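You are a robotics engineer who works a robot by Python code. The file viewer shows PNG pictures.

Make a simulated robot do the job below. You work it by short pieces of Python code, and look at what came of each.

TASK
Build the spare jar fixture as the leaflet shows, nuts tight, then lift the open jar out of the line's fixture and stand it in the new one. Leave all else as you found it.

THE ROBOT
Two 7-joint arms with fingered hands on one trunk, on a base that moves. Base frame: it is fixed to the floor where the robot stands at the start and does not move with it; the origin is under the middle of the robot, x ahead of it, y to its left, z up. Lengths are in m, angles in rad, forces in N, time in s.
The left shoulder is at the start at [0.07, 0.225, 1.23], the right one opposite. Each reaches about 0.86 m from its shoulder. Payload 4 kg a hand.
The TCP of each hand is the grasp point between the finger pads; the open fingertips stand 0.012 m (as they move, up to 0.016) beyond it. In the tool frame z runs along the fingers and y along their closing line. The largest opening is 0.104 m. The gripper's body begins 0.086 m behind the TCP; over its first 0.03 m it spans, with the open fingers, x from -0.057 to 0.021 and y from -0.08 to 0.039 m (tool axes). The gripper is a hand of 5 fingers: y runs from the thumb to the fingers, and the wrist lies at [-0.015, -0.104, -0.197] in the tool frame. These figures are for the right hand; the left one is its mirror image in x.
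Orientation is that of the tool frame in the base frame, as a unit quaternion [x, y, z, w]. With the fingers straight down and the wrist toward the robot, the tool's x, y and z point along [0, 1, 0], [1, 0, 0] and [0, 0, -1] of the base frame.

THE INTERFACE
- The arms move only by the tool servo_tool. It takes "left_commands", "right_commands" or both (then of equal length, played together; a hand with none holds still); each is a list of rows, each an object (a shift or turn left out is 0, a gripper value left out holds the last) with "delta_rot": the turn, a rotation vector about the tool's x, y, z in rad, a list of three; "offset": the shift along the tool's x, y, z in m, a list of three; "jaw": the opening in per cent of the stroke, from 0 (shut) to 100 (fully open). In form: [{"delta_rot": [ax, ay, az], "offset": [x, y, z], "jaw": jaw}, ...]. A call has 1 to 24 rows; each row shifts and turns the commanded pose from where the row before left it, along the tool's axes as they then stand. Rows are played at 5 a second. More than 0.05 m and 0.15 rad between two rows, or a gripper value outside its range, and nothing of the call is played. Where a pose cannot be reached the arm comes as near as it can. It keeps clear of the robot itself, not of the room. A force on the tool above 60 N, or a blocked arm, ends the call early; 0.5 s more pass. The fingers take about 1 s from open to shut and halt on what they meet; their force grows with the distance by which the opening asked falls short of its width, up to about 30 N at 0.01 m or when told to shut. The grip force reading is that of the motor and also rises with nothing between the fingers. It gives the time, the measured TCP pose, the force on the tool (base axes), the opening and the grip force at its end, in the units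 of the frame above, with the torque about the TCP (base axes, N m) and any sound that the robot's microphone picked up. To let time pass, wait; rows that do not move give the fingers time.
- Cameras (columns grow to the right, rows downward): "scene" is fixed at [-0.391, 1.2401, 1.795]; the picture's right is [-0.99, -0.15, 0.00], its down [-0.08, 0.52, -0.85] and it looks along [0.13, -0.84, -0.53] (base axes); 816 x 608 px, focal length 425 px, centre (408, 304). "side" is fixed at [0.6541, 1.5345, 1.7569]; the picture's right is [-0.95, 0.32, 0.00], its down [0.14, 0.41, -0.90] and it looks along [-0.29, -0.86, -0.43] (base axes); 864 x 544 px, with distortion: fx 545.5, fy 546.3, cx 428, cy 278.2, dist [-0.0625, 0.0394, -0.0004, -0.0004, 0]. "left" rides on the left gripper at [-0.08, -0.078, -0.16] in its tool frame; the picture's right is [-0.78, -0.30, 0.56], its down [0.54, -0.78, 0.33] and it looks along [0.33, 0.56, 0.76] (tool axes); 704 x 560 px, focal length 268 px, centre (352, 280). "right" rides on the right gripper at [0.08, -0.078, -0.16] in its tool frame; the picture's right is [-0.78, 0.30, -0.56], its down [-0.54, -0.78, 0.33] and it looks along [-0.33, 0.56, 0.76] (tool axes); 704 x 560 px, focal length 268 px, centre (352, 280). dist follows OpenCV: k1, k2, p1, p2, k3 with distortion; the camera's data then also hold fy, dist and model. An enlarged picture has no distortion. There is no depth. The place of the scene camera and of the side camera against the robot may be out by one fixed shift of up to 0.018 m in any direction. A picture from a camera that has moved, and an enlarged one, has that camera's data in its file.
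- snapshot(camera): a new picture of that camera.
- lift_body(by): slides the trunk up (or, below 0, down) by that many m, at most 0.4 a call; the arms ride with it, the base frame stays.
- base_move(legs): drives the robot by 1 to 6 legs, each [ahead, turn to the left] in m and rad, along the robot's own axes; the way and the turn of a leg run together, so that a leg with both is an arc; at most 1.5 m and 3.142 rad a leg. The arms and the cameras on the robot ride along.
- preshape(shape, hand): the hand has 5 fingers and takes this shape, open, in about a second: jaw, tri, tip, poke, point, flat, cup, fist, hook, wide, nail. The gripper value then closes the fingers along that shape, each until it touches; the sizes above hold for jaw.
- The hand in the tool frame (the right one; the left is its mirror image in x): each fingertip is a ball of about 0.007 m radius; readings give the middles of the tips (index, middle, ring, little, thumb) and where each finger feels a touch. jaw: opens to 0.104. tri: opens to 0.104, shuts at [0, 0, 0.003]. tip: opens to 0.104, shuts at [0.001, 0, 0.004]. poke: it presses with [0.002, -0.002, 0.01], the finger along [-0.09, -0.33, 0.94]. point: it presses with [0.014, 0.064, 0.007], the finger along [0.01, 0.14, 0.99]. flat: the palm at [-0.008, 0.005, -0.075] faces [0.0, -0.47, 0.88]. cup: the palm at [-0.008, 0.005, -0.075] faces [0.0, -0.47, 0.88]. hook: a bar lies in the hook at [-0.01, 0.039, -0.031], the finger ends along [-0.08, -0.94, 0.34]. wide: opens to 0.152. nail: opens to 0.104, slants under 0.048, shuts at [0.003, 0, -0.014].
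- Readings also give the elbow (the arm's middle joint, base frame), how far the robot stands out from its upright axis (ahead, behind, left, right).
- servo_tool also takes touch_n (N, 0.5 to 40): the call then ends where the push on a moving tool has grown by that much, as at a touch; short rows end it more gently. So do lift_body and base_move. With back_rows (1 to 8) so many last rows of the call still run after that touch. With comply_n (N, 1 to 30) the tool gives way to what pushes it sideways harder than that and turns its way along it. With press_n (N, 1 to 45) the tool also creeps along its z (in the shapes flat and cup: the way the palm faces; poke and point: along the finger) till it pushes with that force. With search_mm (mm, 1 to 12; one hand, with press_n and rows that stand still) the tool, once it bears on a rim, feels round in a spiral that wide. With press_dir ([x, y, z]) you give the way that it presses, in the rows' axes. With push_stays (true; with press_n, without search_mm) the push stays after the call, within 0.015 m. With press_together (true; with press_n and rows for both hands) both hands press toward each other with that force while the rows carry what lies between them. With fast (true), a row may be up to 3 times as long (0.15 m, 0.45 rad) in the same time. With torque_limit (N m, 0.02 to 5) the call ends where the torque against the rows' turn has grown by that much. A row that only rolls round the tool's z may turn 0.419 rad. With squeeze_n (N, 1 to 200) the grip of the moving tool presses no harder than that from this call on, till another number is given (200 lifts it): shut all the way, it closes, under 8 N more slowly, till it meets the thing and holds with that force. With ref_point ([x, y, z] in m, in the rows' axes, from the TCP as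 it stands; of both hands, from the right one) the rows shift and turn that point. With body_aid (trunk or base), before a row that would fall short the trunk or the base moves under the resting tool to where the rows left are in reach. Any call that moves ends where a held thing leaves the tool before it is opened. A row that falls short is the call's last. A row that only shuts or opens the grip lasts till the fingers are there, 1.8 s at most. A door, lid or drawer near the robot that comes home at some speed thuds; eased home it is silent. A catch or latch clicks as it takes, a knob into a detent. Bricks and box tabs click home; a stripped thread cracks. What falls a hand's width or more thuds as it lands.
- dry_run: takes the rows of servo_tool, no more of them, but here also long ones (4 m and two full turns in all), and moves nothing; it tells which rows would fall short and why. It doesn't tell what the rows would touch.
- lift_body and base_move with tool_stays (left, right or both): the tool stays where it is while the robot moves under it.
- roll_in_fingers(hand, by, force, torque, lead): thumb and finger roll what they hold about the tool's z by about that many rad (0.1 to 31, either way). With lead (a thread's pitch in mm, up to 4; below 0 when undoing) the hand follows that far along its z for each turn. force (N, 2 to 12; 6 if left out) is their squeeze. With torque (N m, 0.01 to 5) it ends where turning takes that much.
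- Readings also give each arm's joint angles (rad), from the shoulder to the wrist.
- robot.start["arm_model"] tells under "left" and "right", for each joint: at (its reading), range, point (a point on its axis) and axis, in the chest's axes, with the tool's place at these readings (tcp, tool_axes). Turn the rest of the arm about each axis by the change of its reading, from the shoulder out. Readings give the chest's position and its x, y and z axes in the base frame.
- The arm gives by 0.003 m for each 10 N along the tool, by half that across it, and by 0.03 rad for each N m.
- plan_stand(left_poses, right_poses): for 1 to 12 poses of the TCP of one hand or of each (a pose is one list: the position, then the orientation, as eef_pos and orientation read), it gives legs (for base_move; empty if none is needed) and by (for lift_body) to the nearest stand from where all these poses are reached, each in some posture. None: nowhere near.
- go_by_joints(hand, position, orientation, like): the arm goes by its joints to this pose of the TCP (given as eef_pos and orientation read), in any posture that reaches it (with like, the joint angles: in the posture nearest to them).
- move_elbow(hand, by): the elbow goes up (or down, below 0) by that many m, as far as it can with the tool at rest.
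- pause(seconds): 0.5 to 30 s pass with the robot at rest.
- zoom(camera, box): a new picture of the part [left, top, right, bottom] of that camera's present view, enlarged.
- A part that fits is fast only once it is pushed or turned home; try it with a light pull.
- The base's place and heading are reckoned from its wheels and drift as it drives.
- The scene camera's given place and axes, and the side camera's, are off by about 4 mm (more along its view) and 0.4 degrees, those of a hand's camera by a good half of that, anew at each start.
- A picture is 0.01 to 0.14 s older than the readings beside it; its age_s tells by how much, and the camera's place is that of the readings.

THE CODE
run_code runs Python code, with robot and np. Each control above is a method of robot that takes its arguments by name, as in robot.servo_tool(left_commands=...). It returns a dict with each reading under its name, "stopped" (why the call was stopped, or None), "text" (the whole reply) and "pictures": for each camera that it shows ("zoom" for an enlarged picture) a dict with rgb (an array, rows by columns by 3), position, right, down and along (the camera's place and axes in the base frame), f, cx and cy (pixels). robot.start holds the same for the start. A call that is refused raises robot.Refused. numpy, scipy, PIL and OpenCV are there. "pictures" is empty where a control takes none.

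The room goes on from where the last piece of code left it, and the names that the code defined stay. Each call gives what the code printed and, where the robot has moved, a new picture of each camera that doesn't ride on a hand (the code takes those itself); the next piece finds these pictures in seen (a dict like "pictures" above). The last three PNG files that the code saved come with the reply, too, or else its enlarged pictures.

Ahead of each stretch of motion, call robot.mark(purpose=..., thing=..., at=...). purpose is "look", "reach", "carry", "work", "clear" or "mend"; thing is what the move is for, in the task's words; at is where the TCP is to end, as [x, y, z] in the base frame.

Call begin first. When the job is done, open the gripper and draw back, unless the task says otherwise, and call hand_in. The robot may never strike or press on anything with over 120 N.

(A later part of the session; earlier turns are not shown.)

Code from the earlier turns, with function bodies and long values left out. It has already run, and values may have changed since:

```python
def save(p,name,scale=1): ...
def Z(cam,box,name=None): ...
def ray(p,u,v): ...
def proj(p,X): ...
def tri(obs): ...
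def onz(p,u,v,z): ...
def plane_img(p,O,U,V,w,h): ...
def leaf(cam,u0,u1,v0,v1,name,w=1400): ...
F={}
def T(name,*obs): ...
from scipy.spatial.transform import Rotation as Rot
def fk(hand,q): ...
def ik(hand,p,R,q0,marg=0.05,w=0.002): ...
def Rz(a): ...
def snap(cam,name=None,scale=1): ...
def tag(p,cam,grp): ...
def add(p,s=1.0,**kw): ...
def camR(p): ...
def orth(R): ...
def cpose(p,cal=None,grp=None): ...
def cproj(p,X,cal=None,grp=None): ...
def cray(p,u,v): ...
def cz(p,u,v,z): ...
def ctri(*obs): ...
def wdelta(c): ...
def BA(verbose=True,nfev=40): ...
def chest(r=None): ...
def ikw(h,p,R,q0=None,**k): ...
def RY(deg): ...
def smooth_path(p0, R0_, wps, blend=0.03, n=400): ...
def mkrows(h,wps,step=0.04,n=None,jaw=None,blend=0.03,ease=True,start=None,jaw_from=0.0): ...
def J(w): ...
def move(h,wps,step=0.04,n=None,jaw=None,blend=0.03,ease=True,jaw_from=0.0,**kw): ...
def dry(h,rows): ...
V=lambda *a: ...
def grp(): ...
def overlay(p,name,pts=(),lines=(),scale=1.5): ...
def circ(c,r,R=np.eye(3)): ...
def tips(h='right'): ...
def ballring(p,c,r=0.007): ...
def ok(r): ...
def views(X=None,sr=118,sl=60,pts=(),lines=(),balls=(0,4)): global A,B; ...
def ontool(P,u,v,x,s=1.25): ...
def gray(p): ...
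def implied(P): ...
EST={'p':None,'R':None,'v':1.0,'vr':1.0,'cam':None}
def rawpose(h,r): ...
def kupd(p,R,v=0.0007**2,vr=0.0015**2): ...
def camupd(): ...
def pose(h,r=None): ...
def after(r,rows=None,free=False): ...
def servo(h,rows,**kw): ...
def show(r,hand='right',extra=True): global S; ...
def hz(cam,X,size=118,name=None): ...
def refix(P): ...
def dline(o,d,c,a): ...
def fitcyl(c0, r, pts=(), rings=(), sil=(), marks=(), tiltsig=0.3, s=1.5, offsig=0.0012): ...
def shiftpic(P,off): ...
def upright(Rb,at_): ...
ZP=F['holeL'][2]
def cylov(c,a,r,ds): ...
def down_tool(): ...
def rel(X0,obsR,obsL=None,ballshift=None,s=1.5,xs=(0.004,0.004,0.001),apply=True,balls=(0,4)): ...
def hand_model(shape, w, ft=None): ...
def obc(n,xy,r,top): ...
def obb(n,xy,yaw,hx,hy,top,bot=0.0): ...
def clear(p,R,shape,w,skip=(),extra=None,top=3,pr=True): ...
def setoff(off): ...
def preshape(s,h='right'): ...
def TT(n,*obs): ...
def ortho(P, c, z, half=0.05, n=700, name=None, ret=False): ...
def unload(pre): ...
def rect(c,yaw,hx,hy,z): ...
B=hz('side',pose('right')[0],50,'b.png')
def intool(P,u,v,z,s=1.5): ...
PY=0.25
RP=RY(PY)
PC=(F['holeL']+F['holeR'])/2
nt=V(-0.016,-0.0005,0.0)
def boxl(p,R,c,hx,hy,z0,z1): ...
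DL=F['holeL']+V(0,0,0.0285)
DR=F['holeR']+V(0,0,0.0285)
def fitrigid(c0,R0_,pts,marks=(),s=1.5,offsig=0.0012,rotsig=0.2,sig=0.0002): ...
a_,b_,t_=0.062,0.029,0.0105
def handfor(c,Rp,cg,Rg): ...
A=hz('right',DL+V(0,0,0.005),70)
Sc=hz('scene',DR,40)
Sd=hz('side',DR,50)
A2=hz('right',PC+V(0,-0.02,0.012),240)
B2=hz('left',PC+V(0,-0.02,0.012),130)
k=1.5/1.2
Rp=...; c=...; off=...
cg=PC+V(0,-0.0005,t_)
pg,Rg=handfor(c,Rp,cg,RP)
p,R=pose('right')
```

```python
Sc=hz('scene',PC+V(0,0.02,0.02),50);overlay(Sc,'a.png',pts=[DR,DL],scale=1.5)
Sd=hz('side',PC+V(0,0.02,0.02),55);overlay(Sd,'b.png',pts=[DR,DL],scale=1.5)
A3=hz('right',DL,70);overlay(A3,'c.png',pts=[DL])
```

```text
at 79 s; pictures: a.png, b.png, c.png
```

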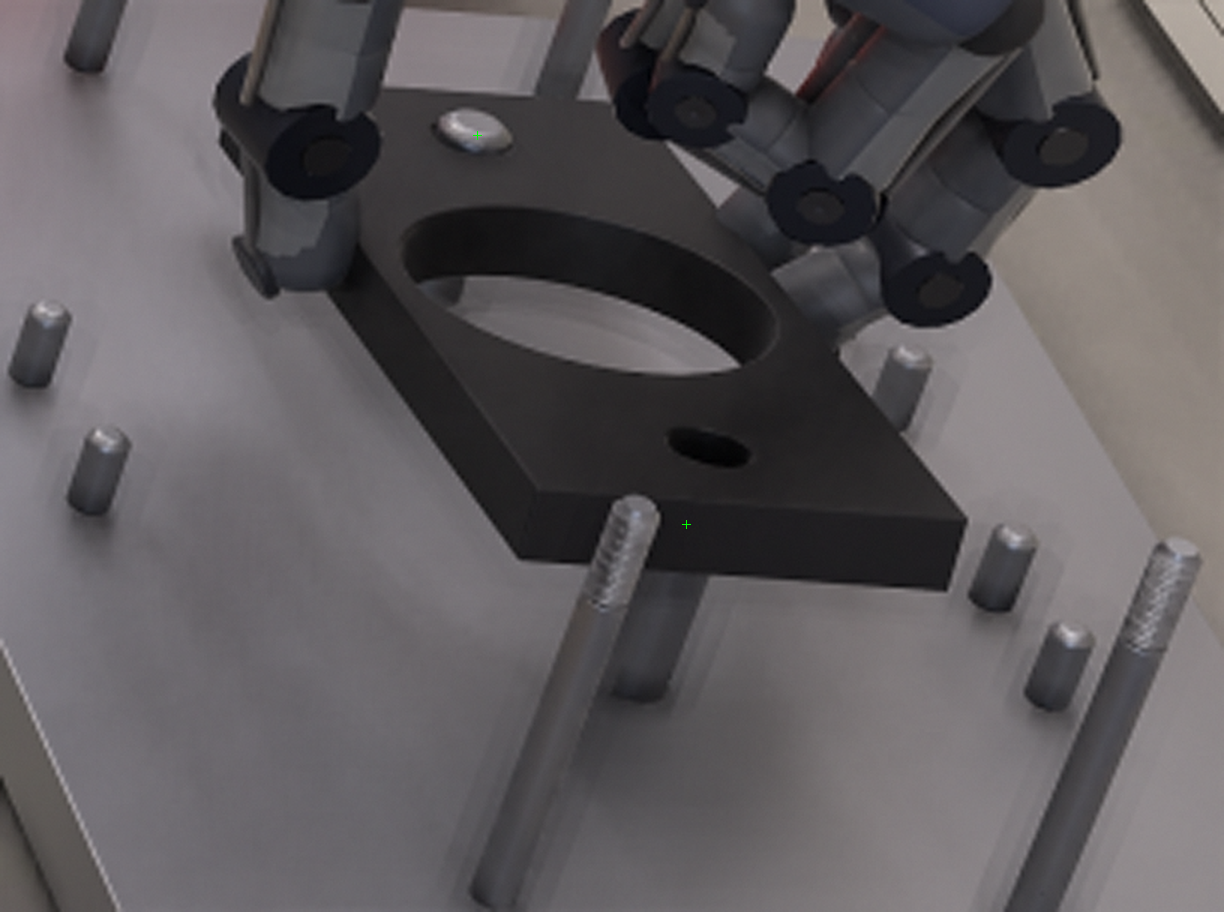

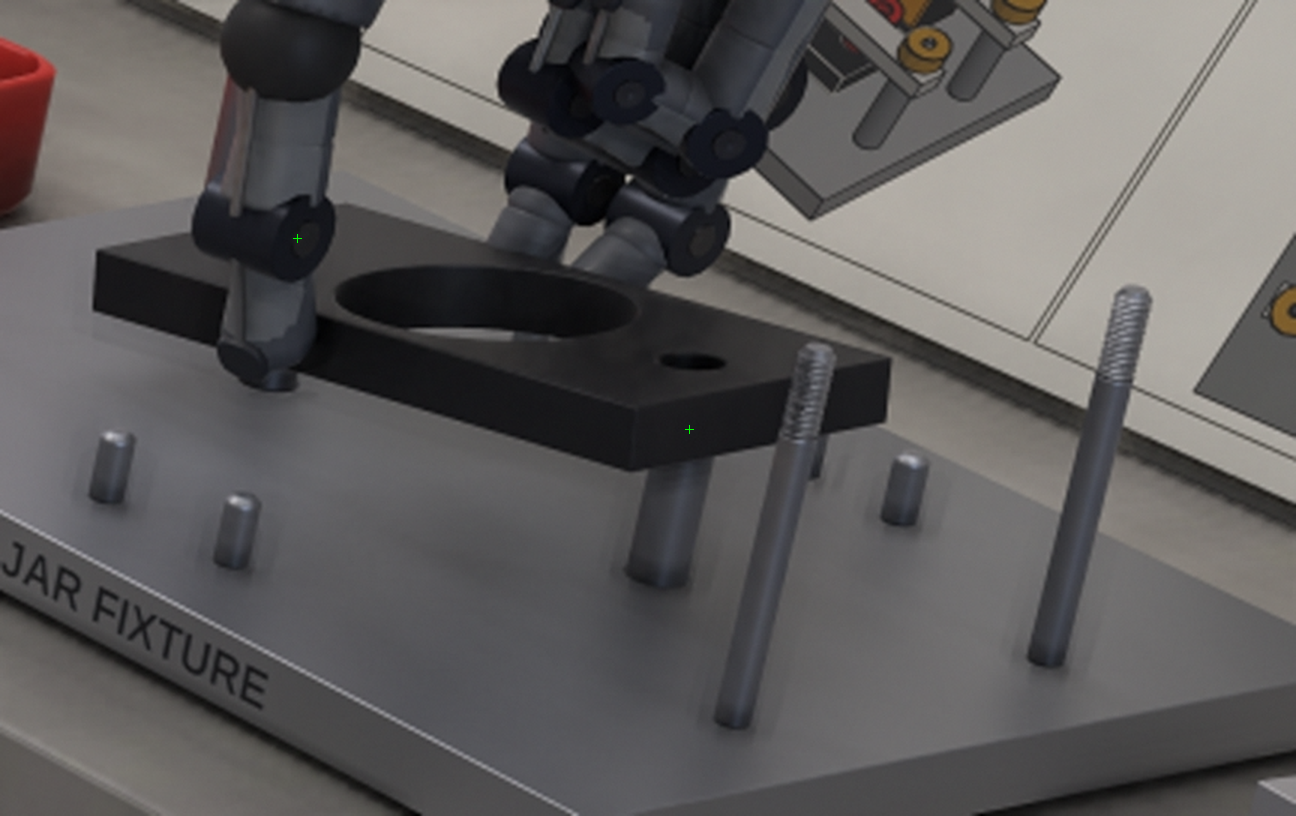

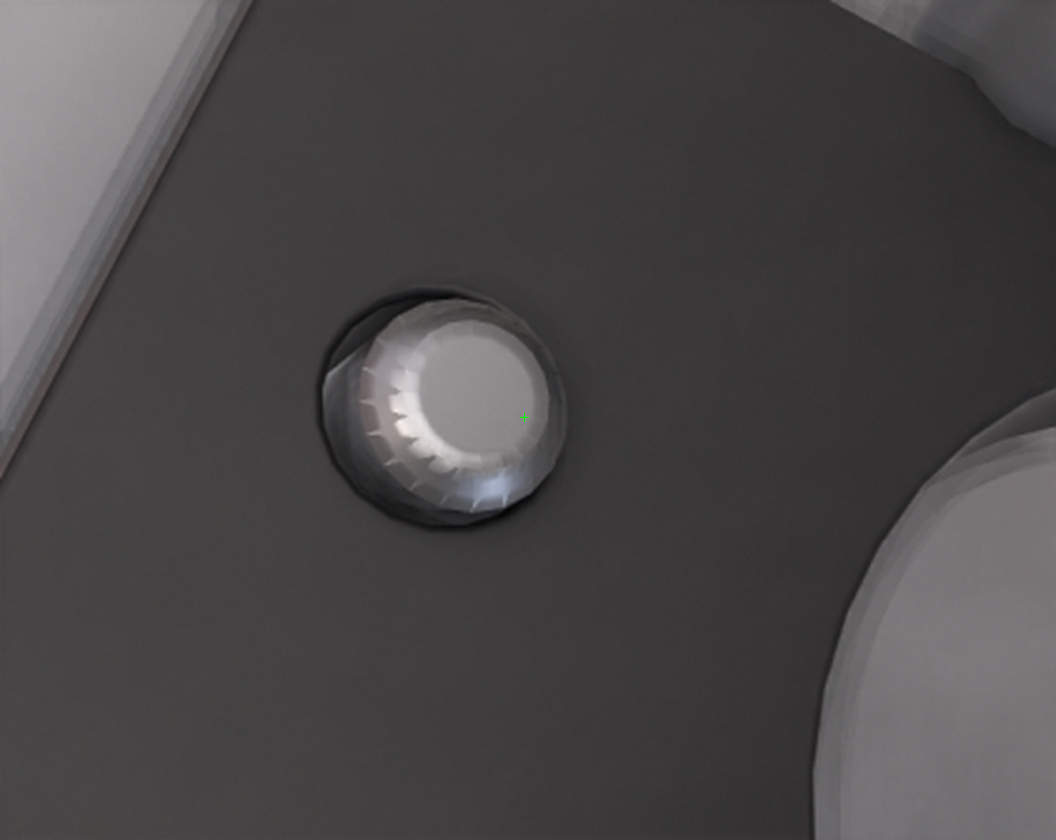

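```python
def fixcam(P,uv,s=1.5):
    d=np.array([np.array([u,v])/s-cproj(P,F[n]) for n,u,v in uv]);print(d.round(1).tolist());d=d.mean(0);P['cx']+=d[0];P['cy']+=d[1]
fixcam(Sc,[('studFR',636,507),('studBR',1178,550),('pinH4',1072,633),('pinH3',1016,535),('pinC2',108,438),('pinC1',51,312),('pinH2',910,356)])
fixcam(Sd,[('studFR',816,350),('studBR',1133,292),('pinH4',910,460),('pinC2',241,499),('pinC1',117,437)])
fixcam(B,[('studFL',701,222),('studBL',207,481),('pinC1',946,200),('pinC2',902,134),('pinH1',226,629)])
p,R=pose('right')
c,Rp,off=fitrigid(p+R@nt,RP,[(A,402,130,(a_,b_,0)),(A,238,444,(a_,-b_,0)),(A,942,768,(-a_,-b_,0)),(A,419,320,(0.046,0,0)),
 (B,517,432,(0.046,0,0)),(B,427,171,(-0.046,0,0)),(B,359,571,(a_,b_,0)),(B,385,613,(a_,b_,t_)),(B,753,449,(a_,-b_,t_)),(B,727,398,(a_,-b_,0)),(B,567,49,(-a_,-b_,0)),
 (Sc,708,447,(-0.046,0,0)),(Sc,537,489,(-a_,-b_,0)),(Sc,965,521,(-a_,b_,0)),(Sc,473,134,(0.046,0,0)),(Sd,692,361,(-0.046,0,0)),(Sd,637,408,(-a_,-b_,0)),(Sd,891,358,(-a_,b_,0)),(Sd,97,251,(a_,-b_,0))],
 marks=[(A,530,98,F['pinH1']),(A,772,269,F['pinH3']),(A,37,261,F['studFL'])])
print('L top',c+Rp@V(0.046,0,0)-DL,'L bot',c+Rp@V(0.046,0,t_)-DL,'R bot',c+Rp@V(-0.046,0,t_)-DR)
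X,e=ctri((shiftpic(A3,off),477/1.5,390/1.5),(B,512/1.5,416/1.5),(Sc,475/1.5,124/1.5));print('dowel L top',X-DL,e)
# right dowel axis from silhouettes
for P,uvs in((Sc,[(709,578),(667,692),(614,690)]),(Sd,[(712,460),(690,575),(650,470),(627,568)]),(B,[(462,283),(487,333),(512,255),(535,305)])):
    print([round(dline(*cray(P,u/1.5,v/1.5),F['holeR'],V(0,0,1))*1000,2) for u,v in uvs])
```

```text
[[0.9, -1.5], [1.0, -0.8], [0.8, 1.0], [1.1, 0.5], [0.5, -0.1], [2.7, -0.6], [0.4, 1.8]]
[[-0.6, -1.6], [-0.2, -1.6], [0.4, 0.6], [-0.0, -0.6], [1.0, 0.3]]
[[2.1, 1.7], [2.0, 5.4], [-0.4, -1.2], [1.9, -2.1], [-0.4, 0.6]]
c [-1.0053 -0.0303  0.8896] rot deg (world, from start guess) [8.54 0.46 0.3 ] off [-0.0001  0.0002  0.0013] res mm [0.33 0.45 0.33 0.29 0.38 0.11 0.04 0.28 0.46 0.5  0.53 0.2  0.29 0.71 0.78 0.16 0.27 0.45 0.82 0.74 0.1  0.23]
L top [-0.0004 -0.0024 -0.0025] L bot [-0.0005 -0.0008 -0.0129] R bot [-0.0009 -0.0018  0.0008]
dowel L top [ 0.     -0.002   0.0008] [0.0003 0.0002 0.0002]
[np.float64(4.81), np.float64(4.95), np.float64(1.34)]
[np.float64(4.62), np.float64(5.32), np.float64(4.57), np.float64(4.66)]
[np.float64(4.95), np.float64(5.27), np.float64(4.94), np.float64(4.42)]
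at 79 s; pictures: none, as the robot has not moved
```

```python
setoff(off)
p,R=pose('right')
robot.mark(purpose='mend',thing='nest plate',at=(p+V(0.0007,0.003,0)).tolist())
r=move('right',[(p+V(0.0007,0.003,0),R)],n=4,ease=False,touch_n=9)
print(r['right_ft_force'])
views(PC+V(0,-0.02,0.012),sr=240,sl=130,pts=[DL,DR,F['studFL'],F['pinC1'],F['pinH1']],balls=[])
Sd=hz('side',PC+V(0,0.02,0.02),55);overlay(Sd,'c.png',pts=[DR,DL],scale=1.5)
```

```text
t 80.4 right pos [-1.0063 -0.0424  0.8868] F [-0.8, -3.6, -0.6] M [0.04, -0.02, 0.0] w 0.0512 gf 14.1
  | right_touch: [[0.0103, 0.0285, 0.0038], [-0.0077, 0.0287, 0.0036], -, -, [0.001, -0.029, 0.003]]
  err mm [-0.2 -0.7 -0.1] deg [-0.09  0.16  0.02]
[-0.8, -3.6, -0.6]
at 80 s; pictures: scene, side, a.png, b.png, c.png
```

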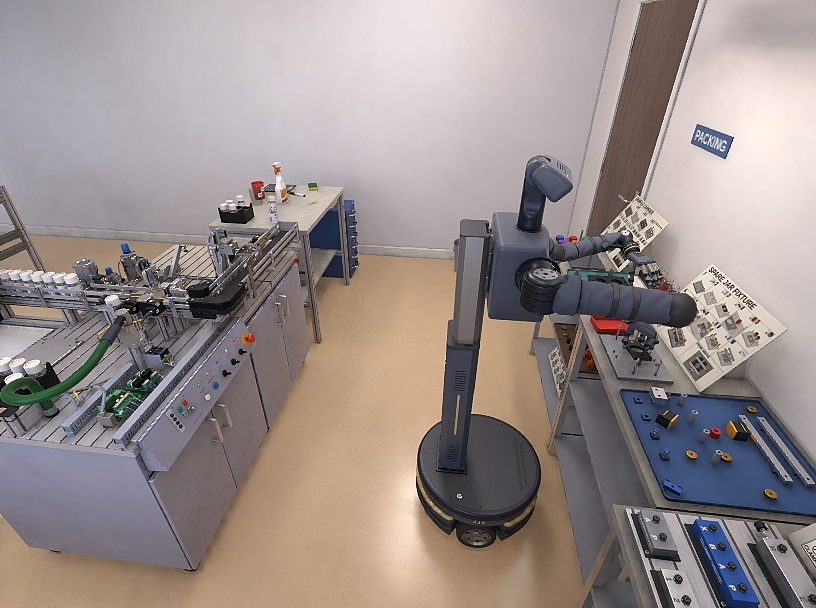

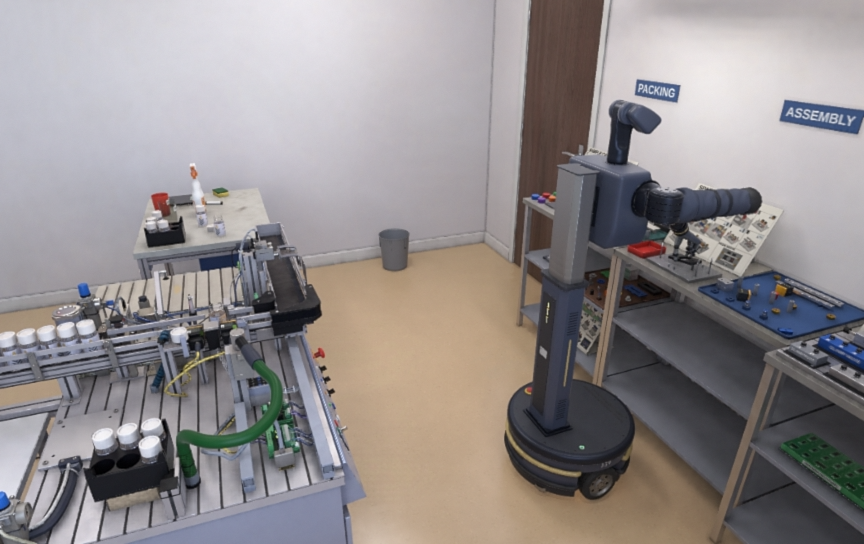

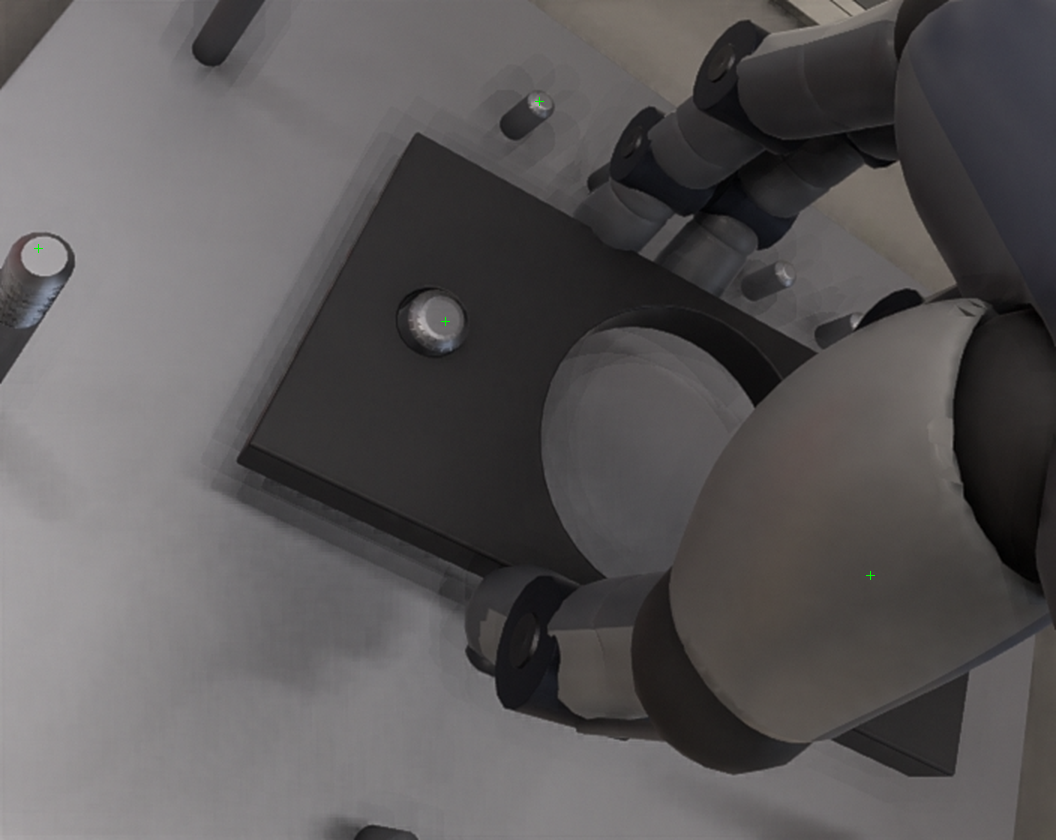

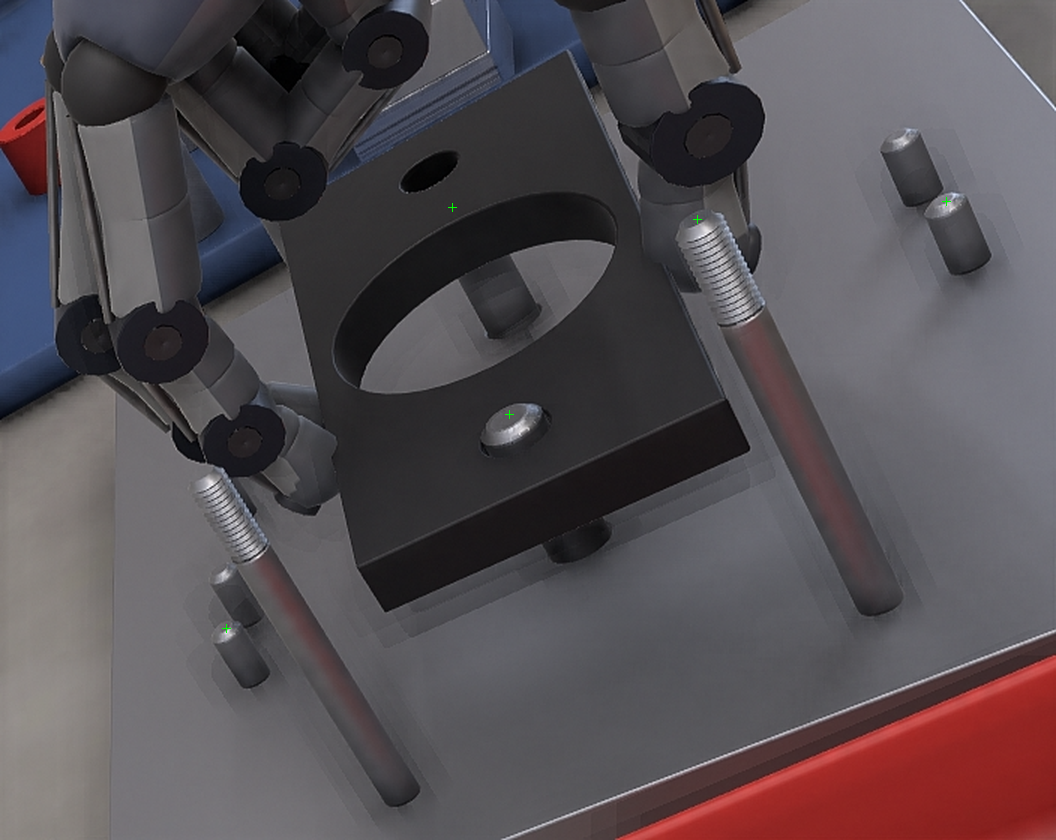

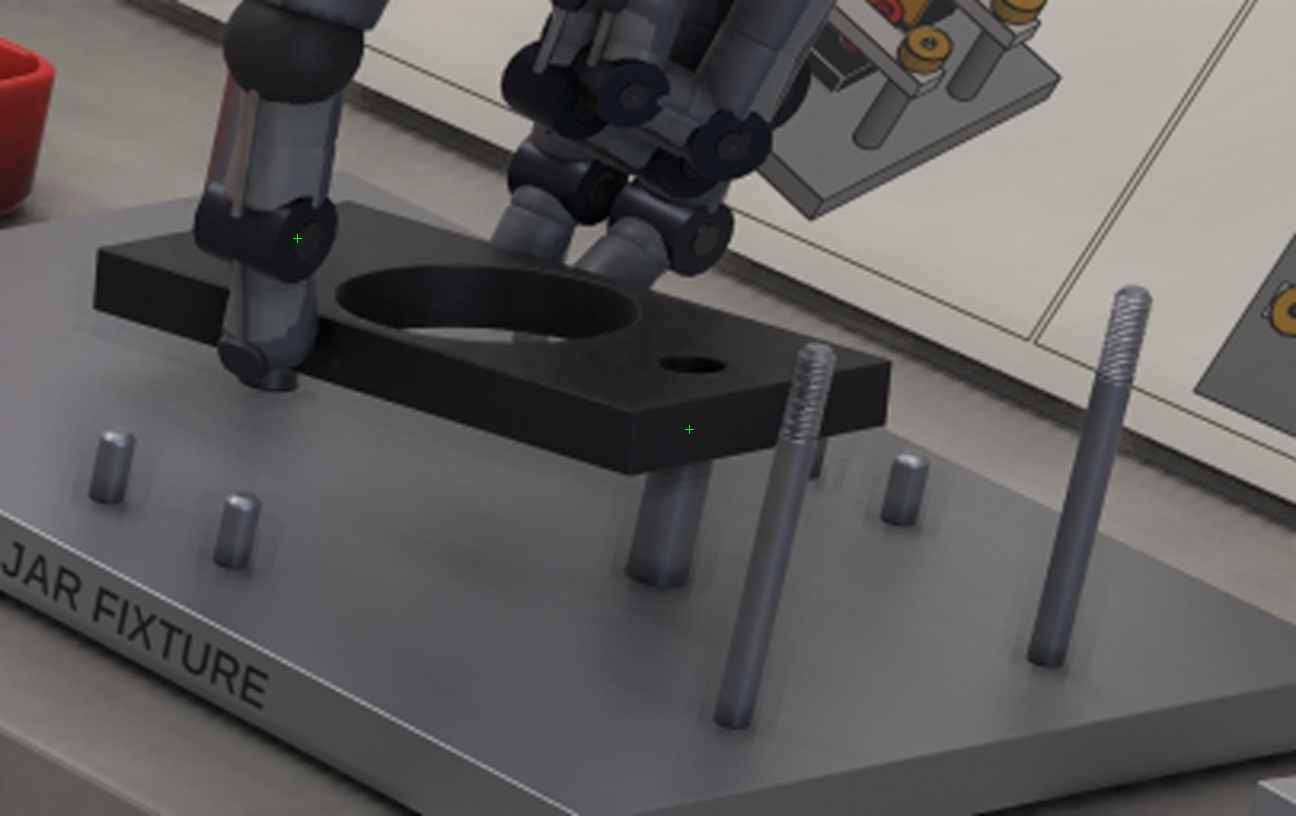

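```python
p,R=pose('right')
piv=c+Rp@V(0.046,0,0.005)
D=Rot.from_euler('x',-np.radians(6)).as_matrix()
g=piv+D@(p-piv)+V(0,0.003,0)
robot.mark(purpose='mend',thing='nest plate',at=g.tolist())
r=move('right',[(g,D@R)],n=6,ease=False,touch_n=12,squeeze_n=22)
print(r['right_ft_force'])
views(PC+V(0,-0.02,0.012),sr=240,sl=130,pts=[DL,DR,F['studFL'],F['pinC1'],F['pinH1']],balls=[])
Sd=hz('side',PC+V(0,0.02,0.02),55);overlay(Sd,'c.png',pts=[DR,DL],scale=1.5)
```

```text
t 81.9 right pos [-1.0064 -0.0392  0.8834] F [1.2, -2.3, -0.2] M [-0.02, -0.01, 0.02] w 0.0484 gf 22.3
  | right_touch: [[0.009, 0.0292, 0.0041], [-0.0081, 0.028, 0.0038], -, -, [0.0013, -0.0295, 0.003]]
  err mm [-0.1 -0.6  0. ] deg [0.13 0.11 0.02]
[1.2, -2.3, -0.2]
at 82 s; pictures: scene, side, a.png, b.png, c.png
```

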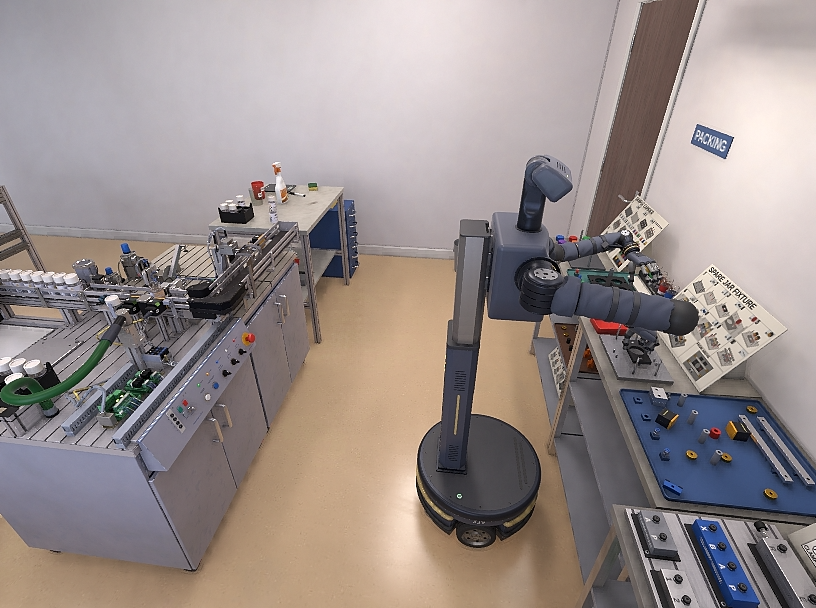

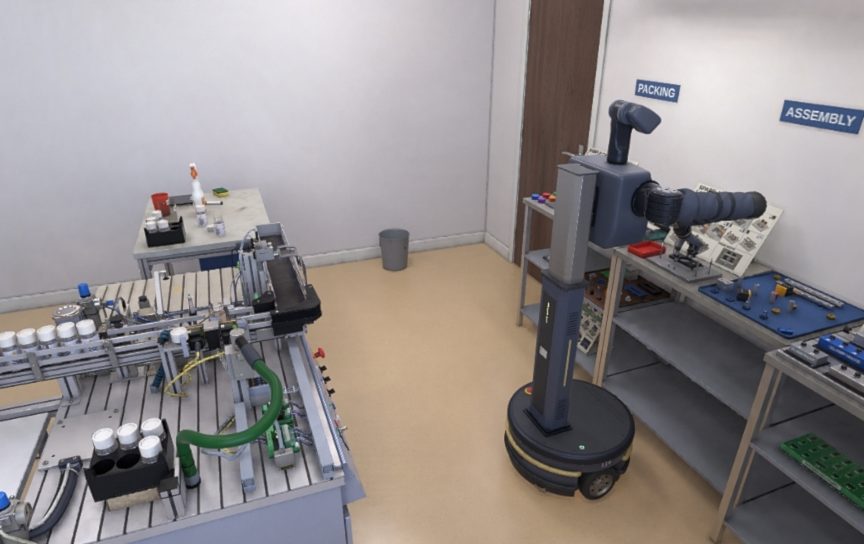

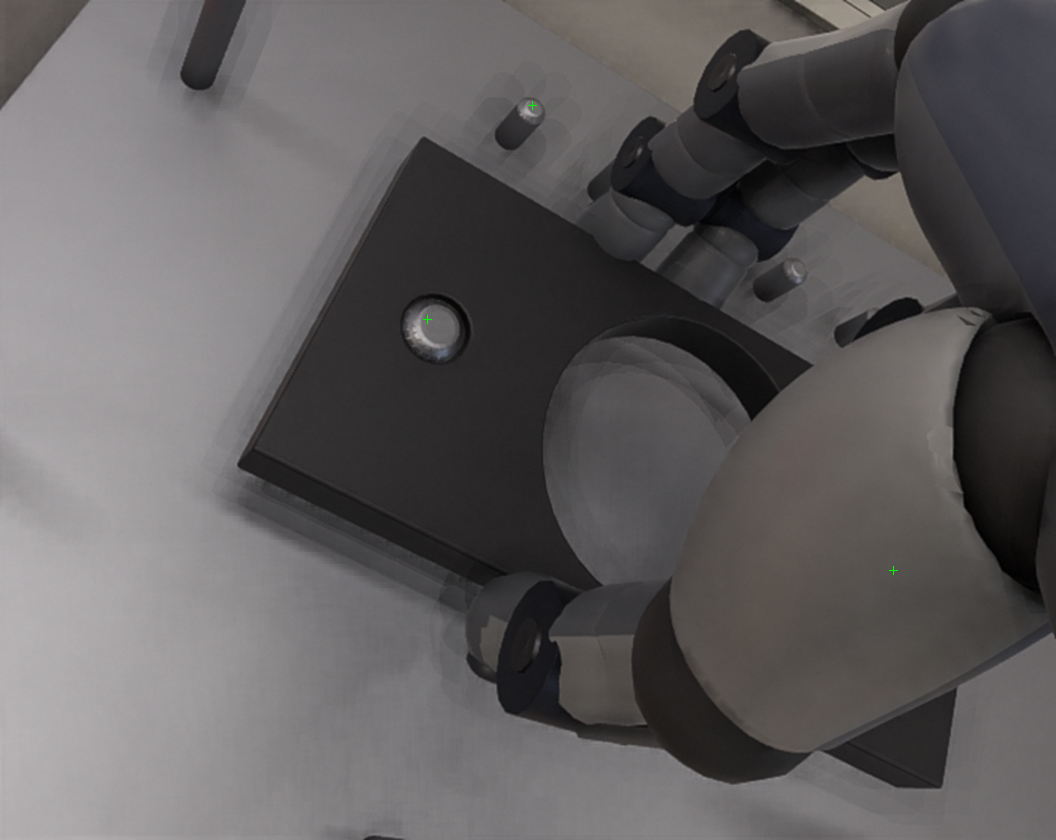

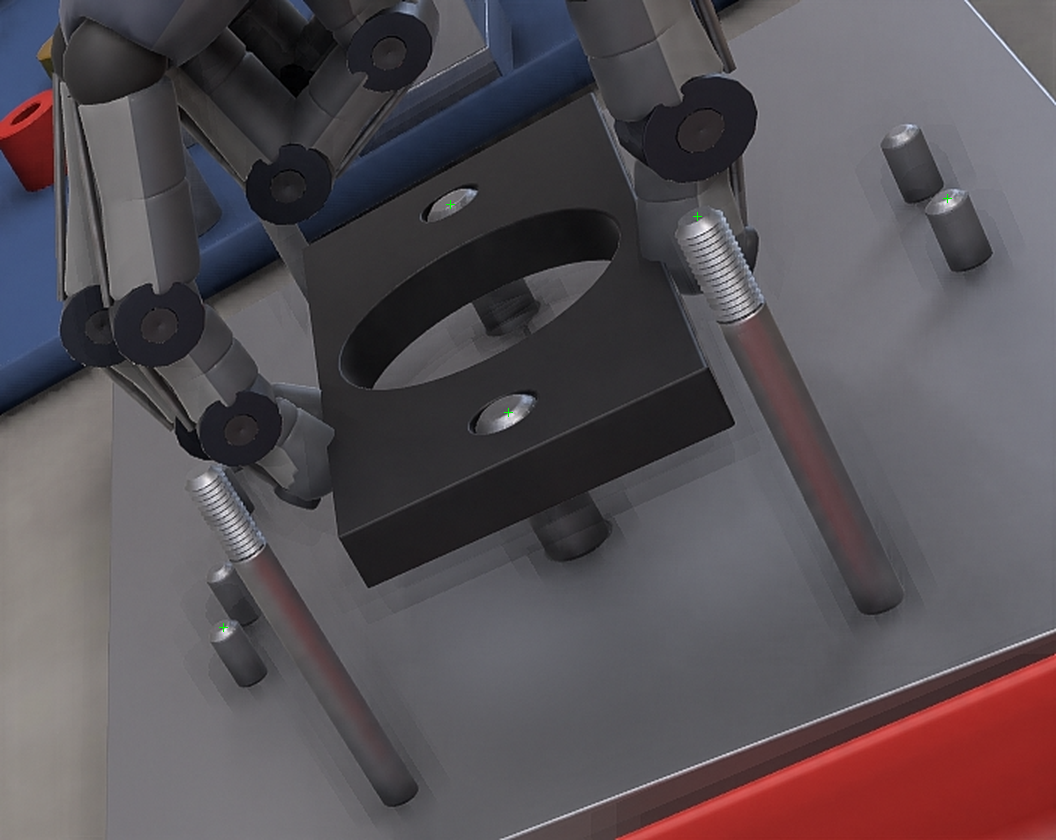

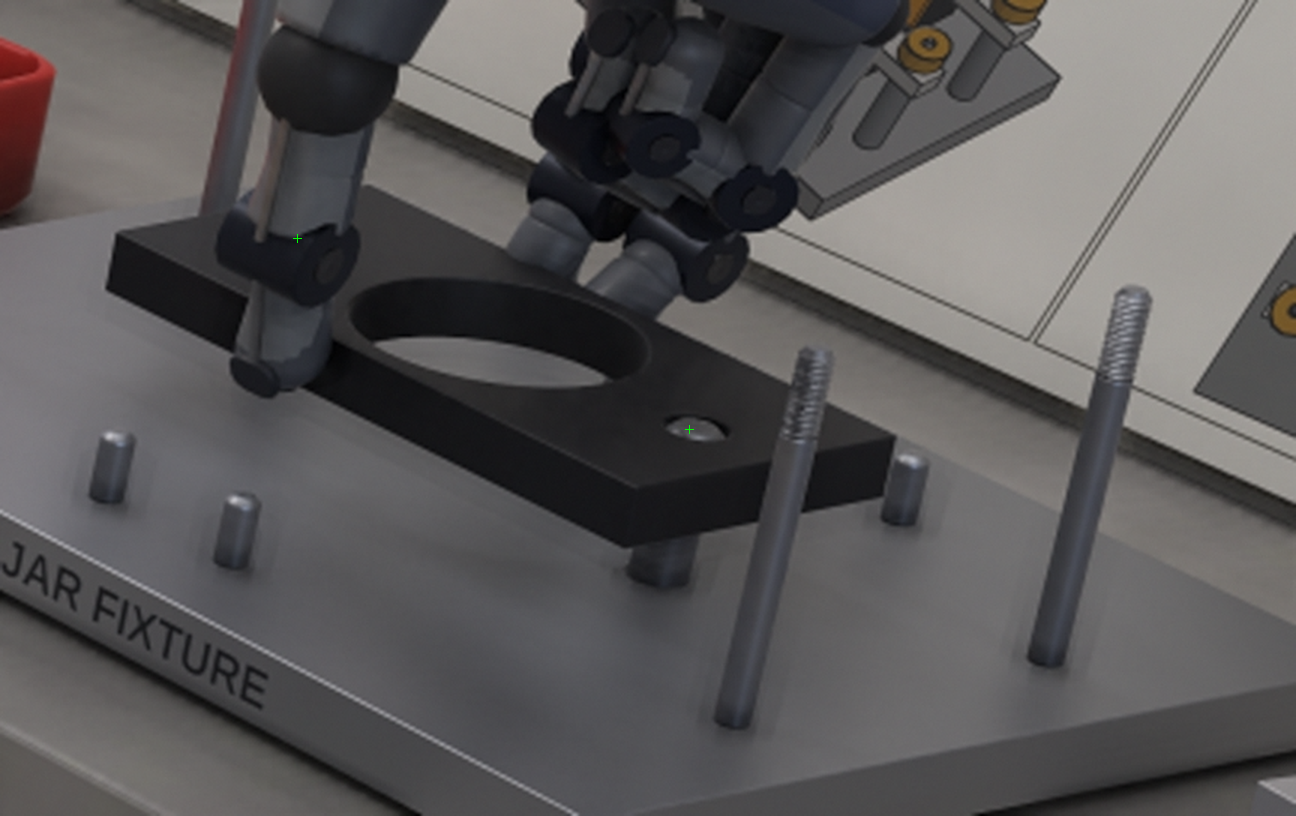

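```python
p,R=pose('right')
g=p+V(0,-0.0007,-0.021)
robot.mark(purpose='work',thing='nest plate',at=g.tolist())
r=move('right',[(g,R)],step=0.005,ease=False,touch_n=14)
print(r['right_ft_force'],p[2]-pose('right')[0][2])
views(PC+V(0,-0.02,0.012),sr=240,sl=130,lines=[rect(PC,np.radians(PY),0.029,0.062,ZP),rect(PC,np.radians(PY),0.029,0.062,ZP+t_)],balls=[])
Sd=hz('side',PC+V(0,0.02,0.02),55);overlay(Sd,'c.png',lines=[rect(PC,np.radians(PY),0.029,0.062,ZP)],scale=1.5)
```

```text
t 83.3 right pos [-1.0053 -0.0403  0.8683] F [0.2, -4.5, 10.0] M [0.09, 0.04, -0.02] w 0.0479 gf 22.1
  | right_touch: [[0.0095, 0.0278, 0.0045], [-0.0101, 0.0297, 0.0061], -, -, [-0.0004, -0.0311, 0.0049]]
  err mm [ 1.1 -0.4  5.9] deg [-0.21  0.55  0.02]
[0.2, -4.5, 10.0] 0.015123360329149405
at 83 s; pictures: scene, side, a.png, b.png, c.png
```

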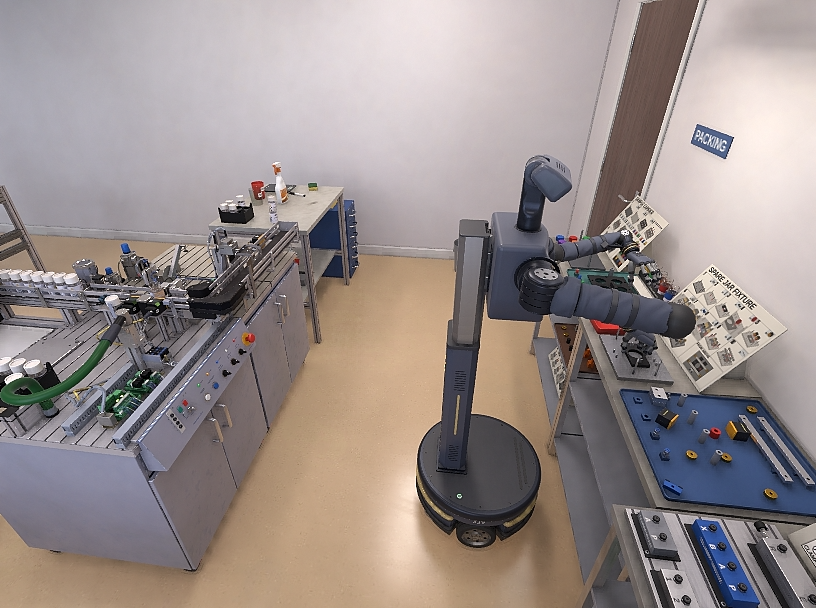

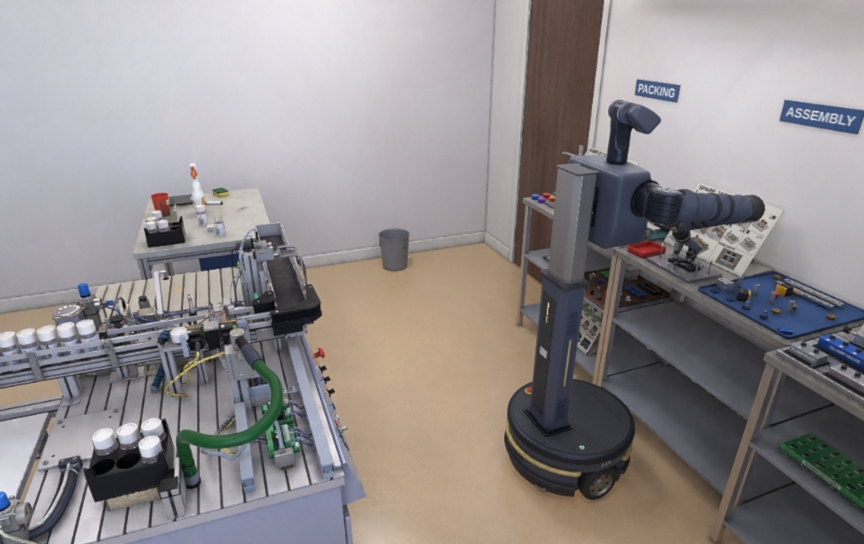

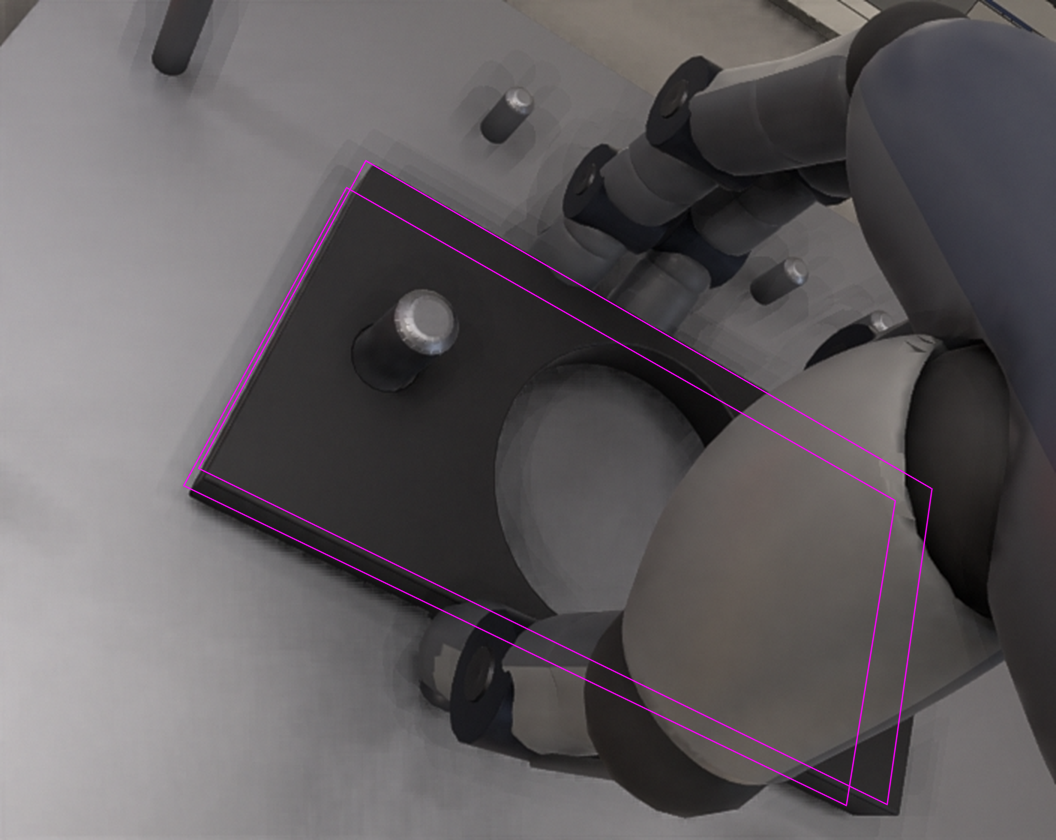

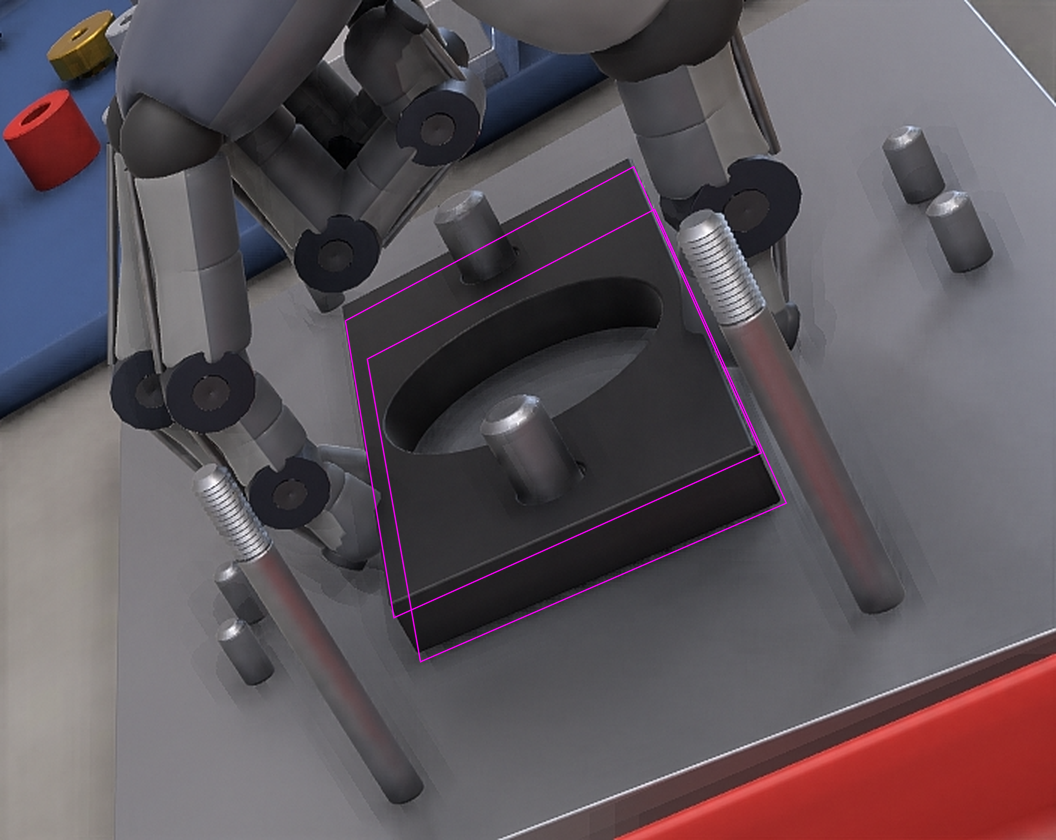

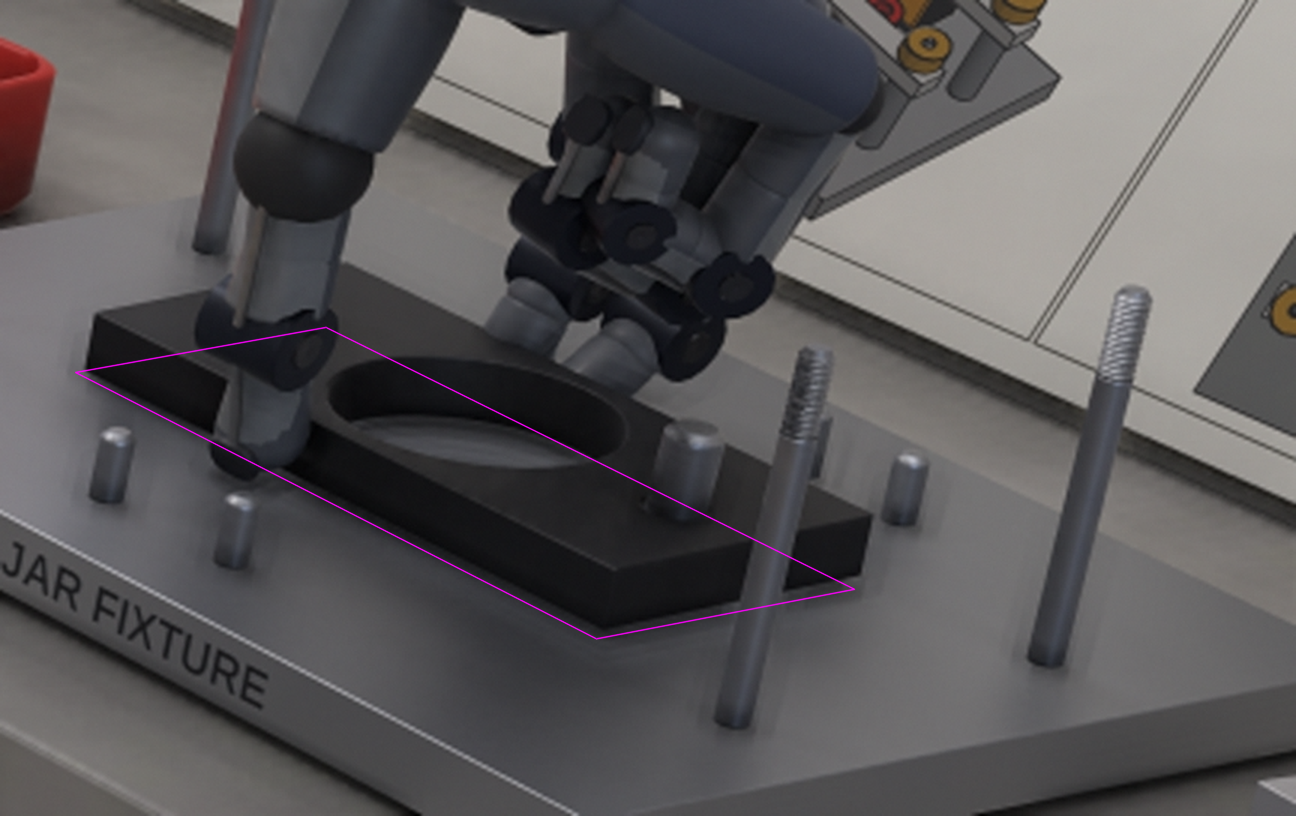

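```python
EST['p']=g.copy();EST['R']=R.copy();EST['v']=0.0005**2
p,R=pose('right')
g=V(F['holeL'][0],F['holeL'][1],0.905)
robot.mark(purpose='clear',thing='nest plate',at=g.tolist())
rows=[{'jaw':J(0.064),'offset':(R.T@V(0,-0.0005,0.003)).tolist()},{'offset':(R.T@V(0,0,0.003)).tolist()},{}]
rows+=mkrows('right',[(p+V(0,0,0.035),RP),(g,RP)],step=0.02,blend=0.015,start=(p+V(0,-0.0005,0.006),R))
ok(servo('right',rows))
views(PC+V(0,-0.02,0.012),sr=240,sl=130,lines=[rect(PC,np.radians(PY),0.029,0.062,ZP),rect(PC,np.radians(PY),0.029,0.062,ZP+t_)],balls=[])
Sd=hz('side',PC+V(0,0.02,0.02),55);overlay(Sd,'c.png',lines=[rect(PC,np.radians(PY),0.029,0.062,ZP)],scale=1.5)
```

```text
t 85.6 right pos [-1.0042 -0.0739  0.9045] F [-0.4, 0.5, -0.4] M [-0.04, 0.0, -0.02] w 0.0656 gf 0.1
at 86 s; pictures: scene, side, a.png, b.png, c.png
```

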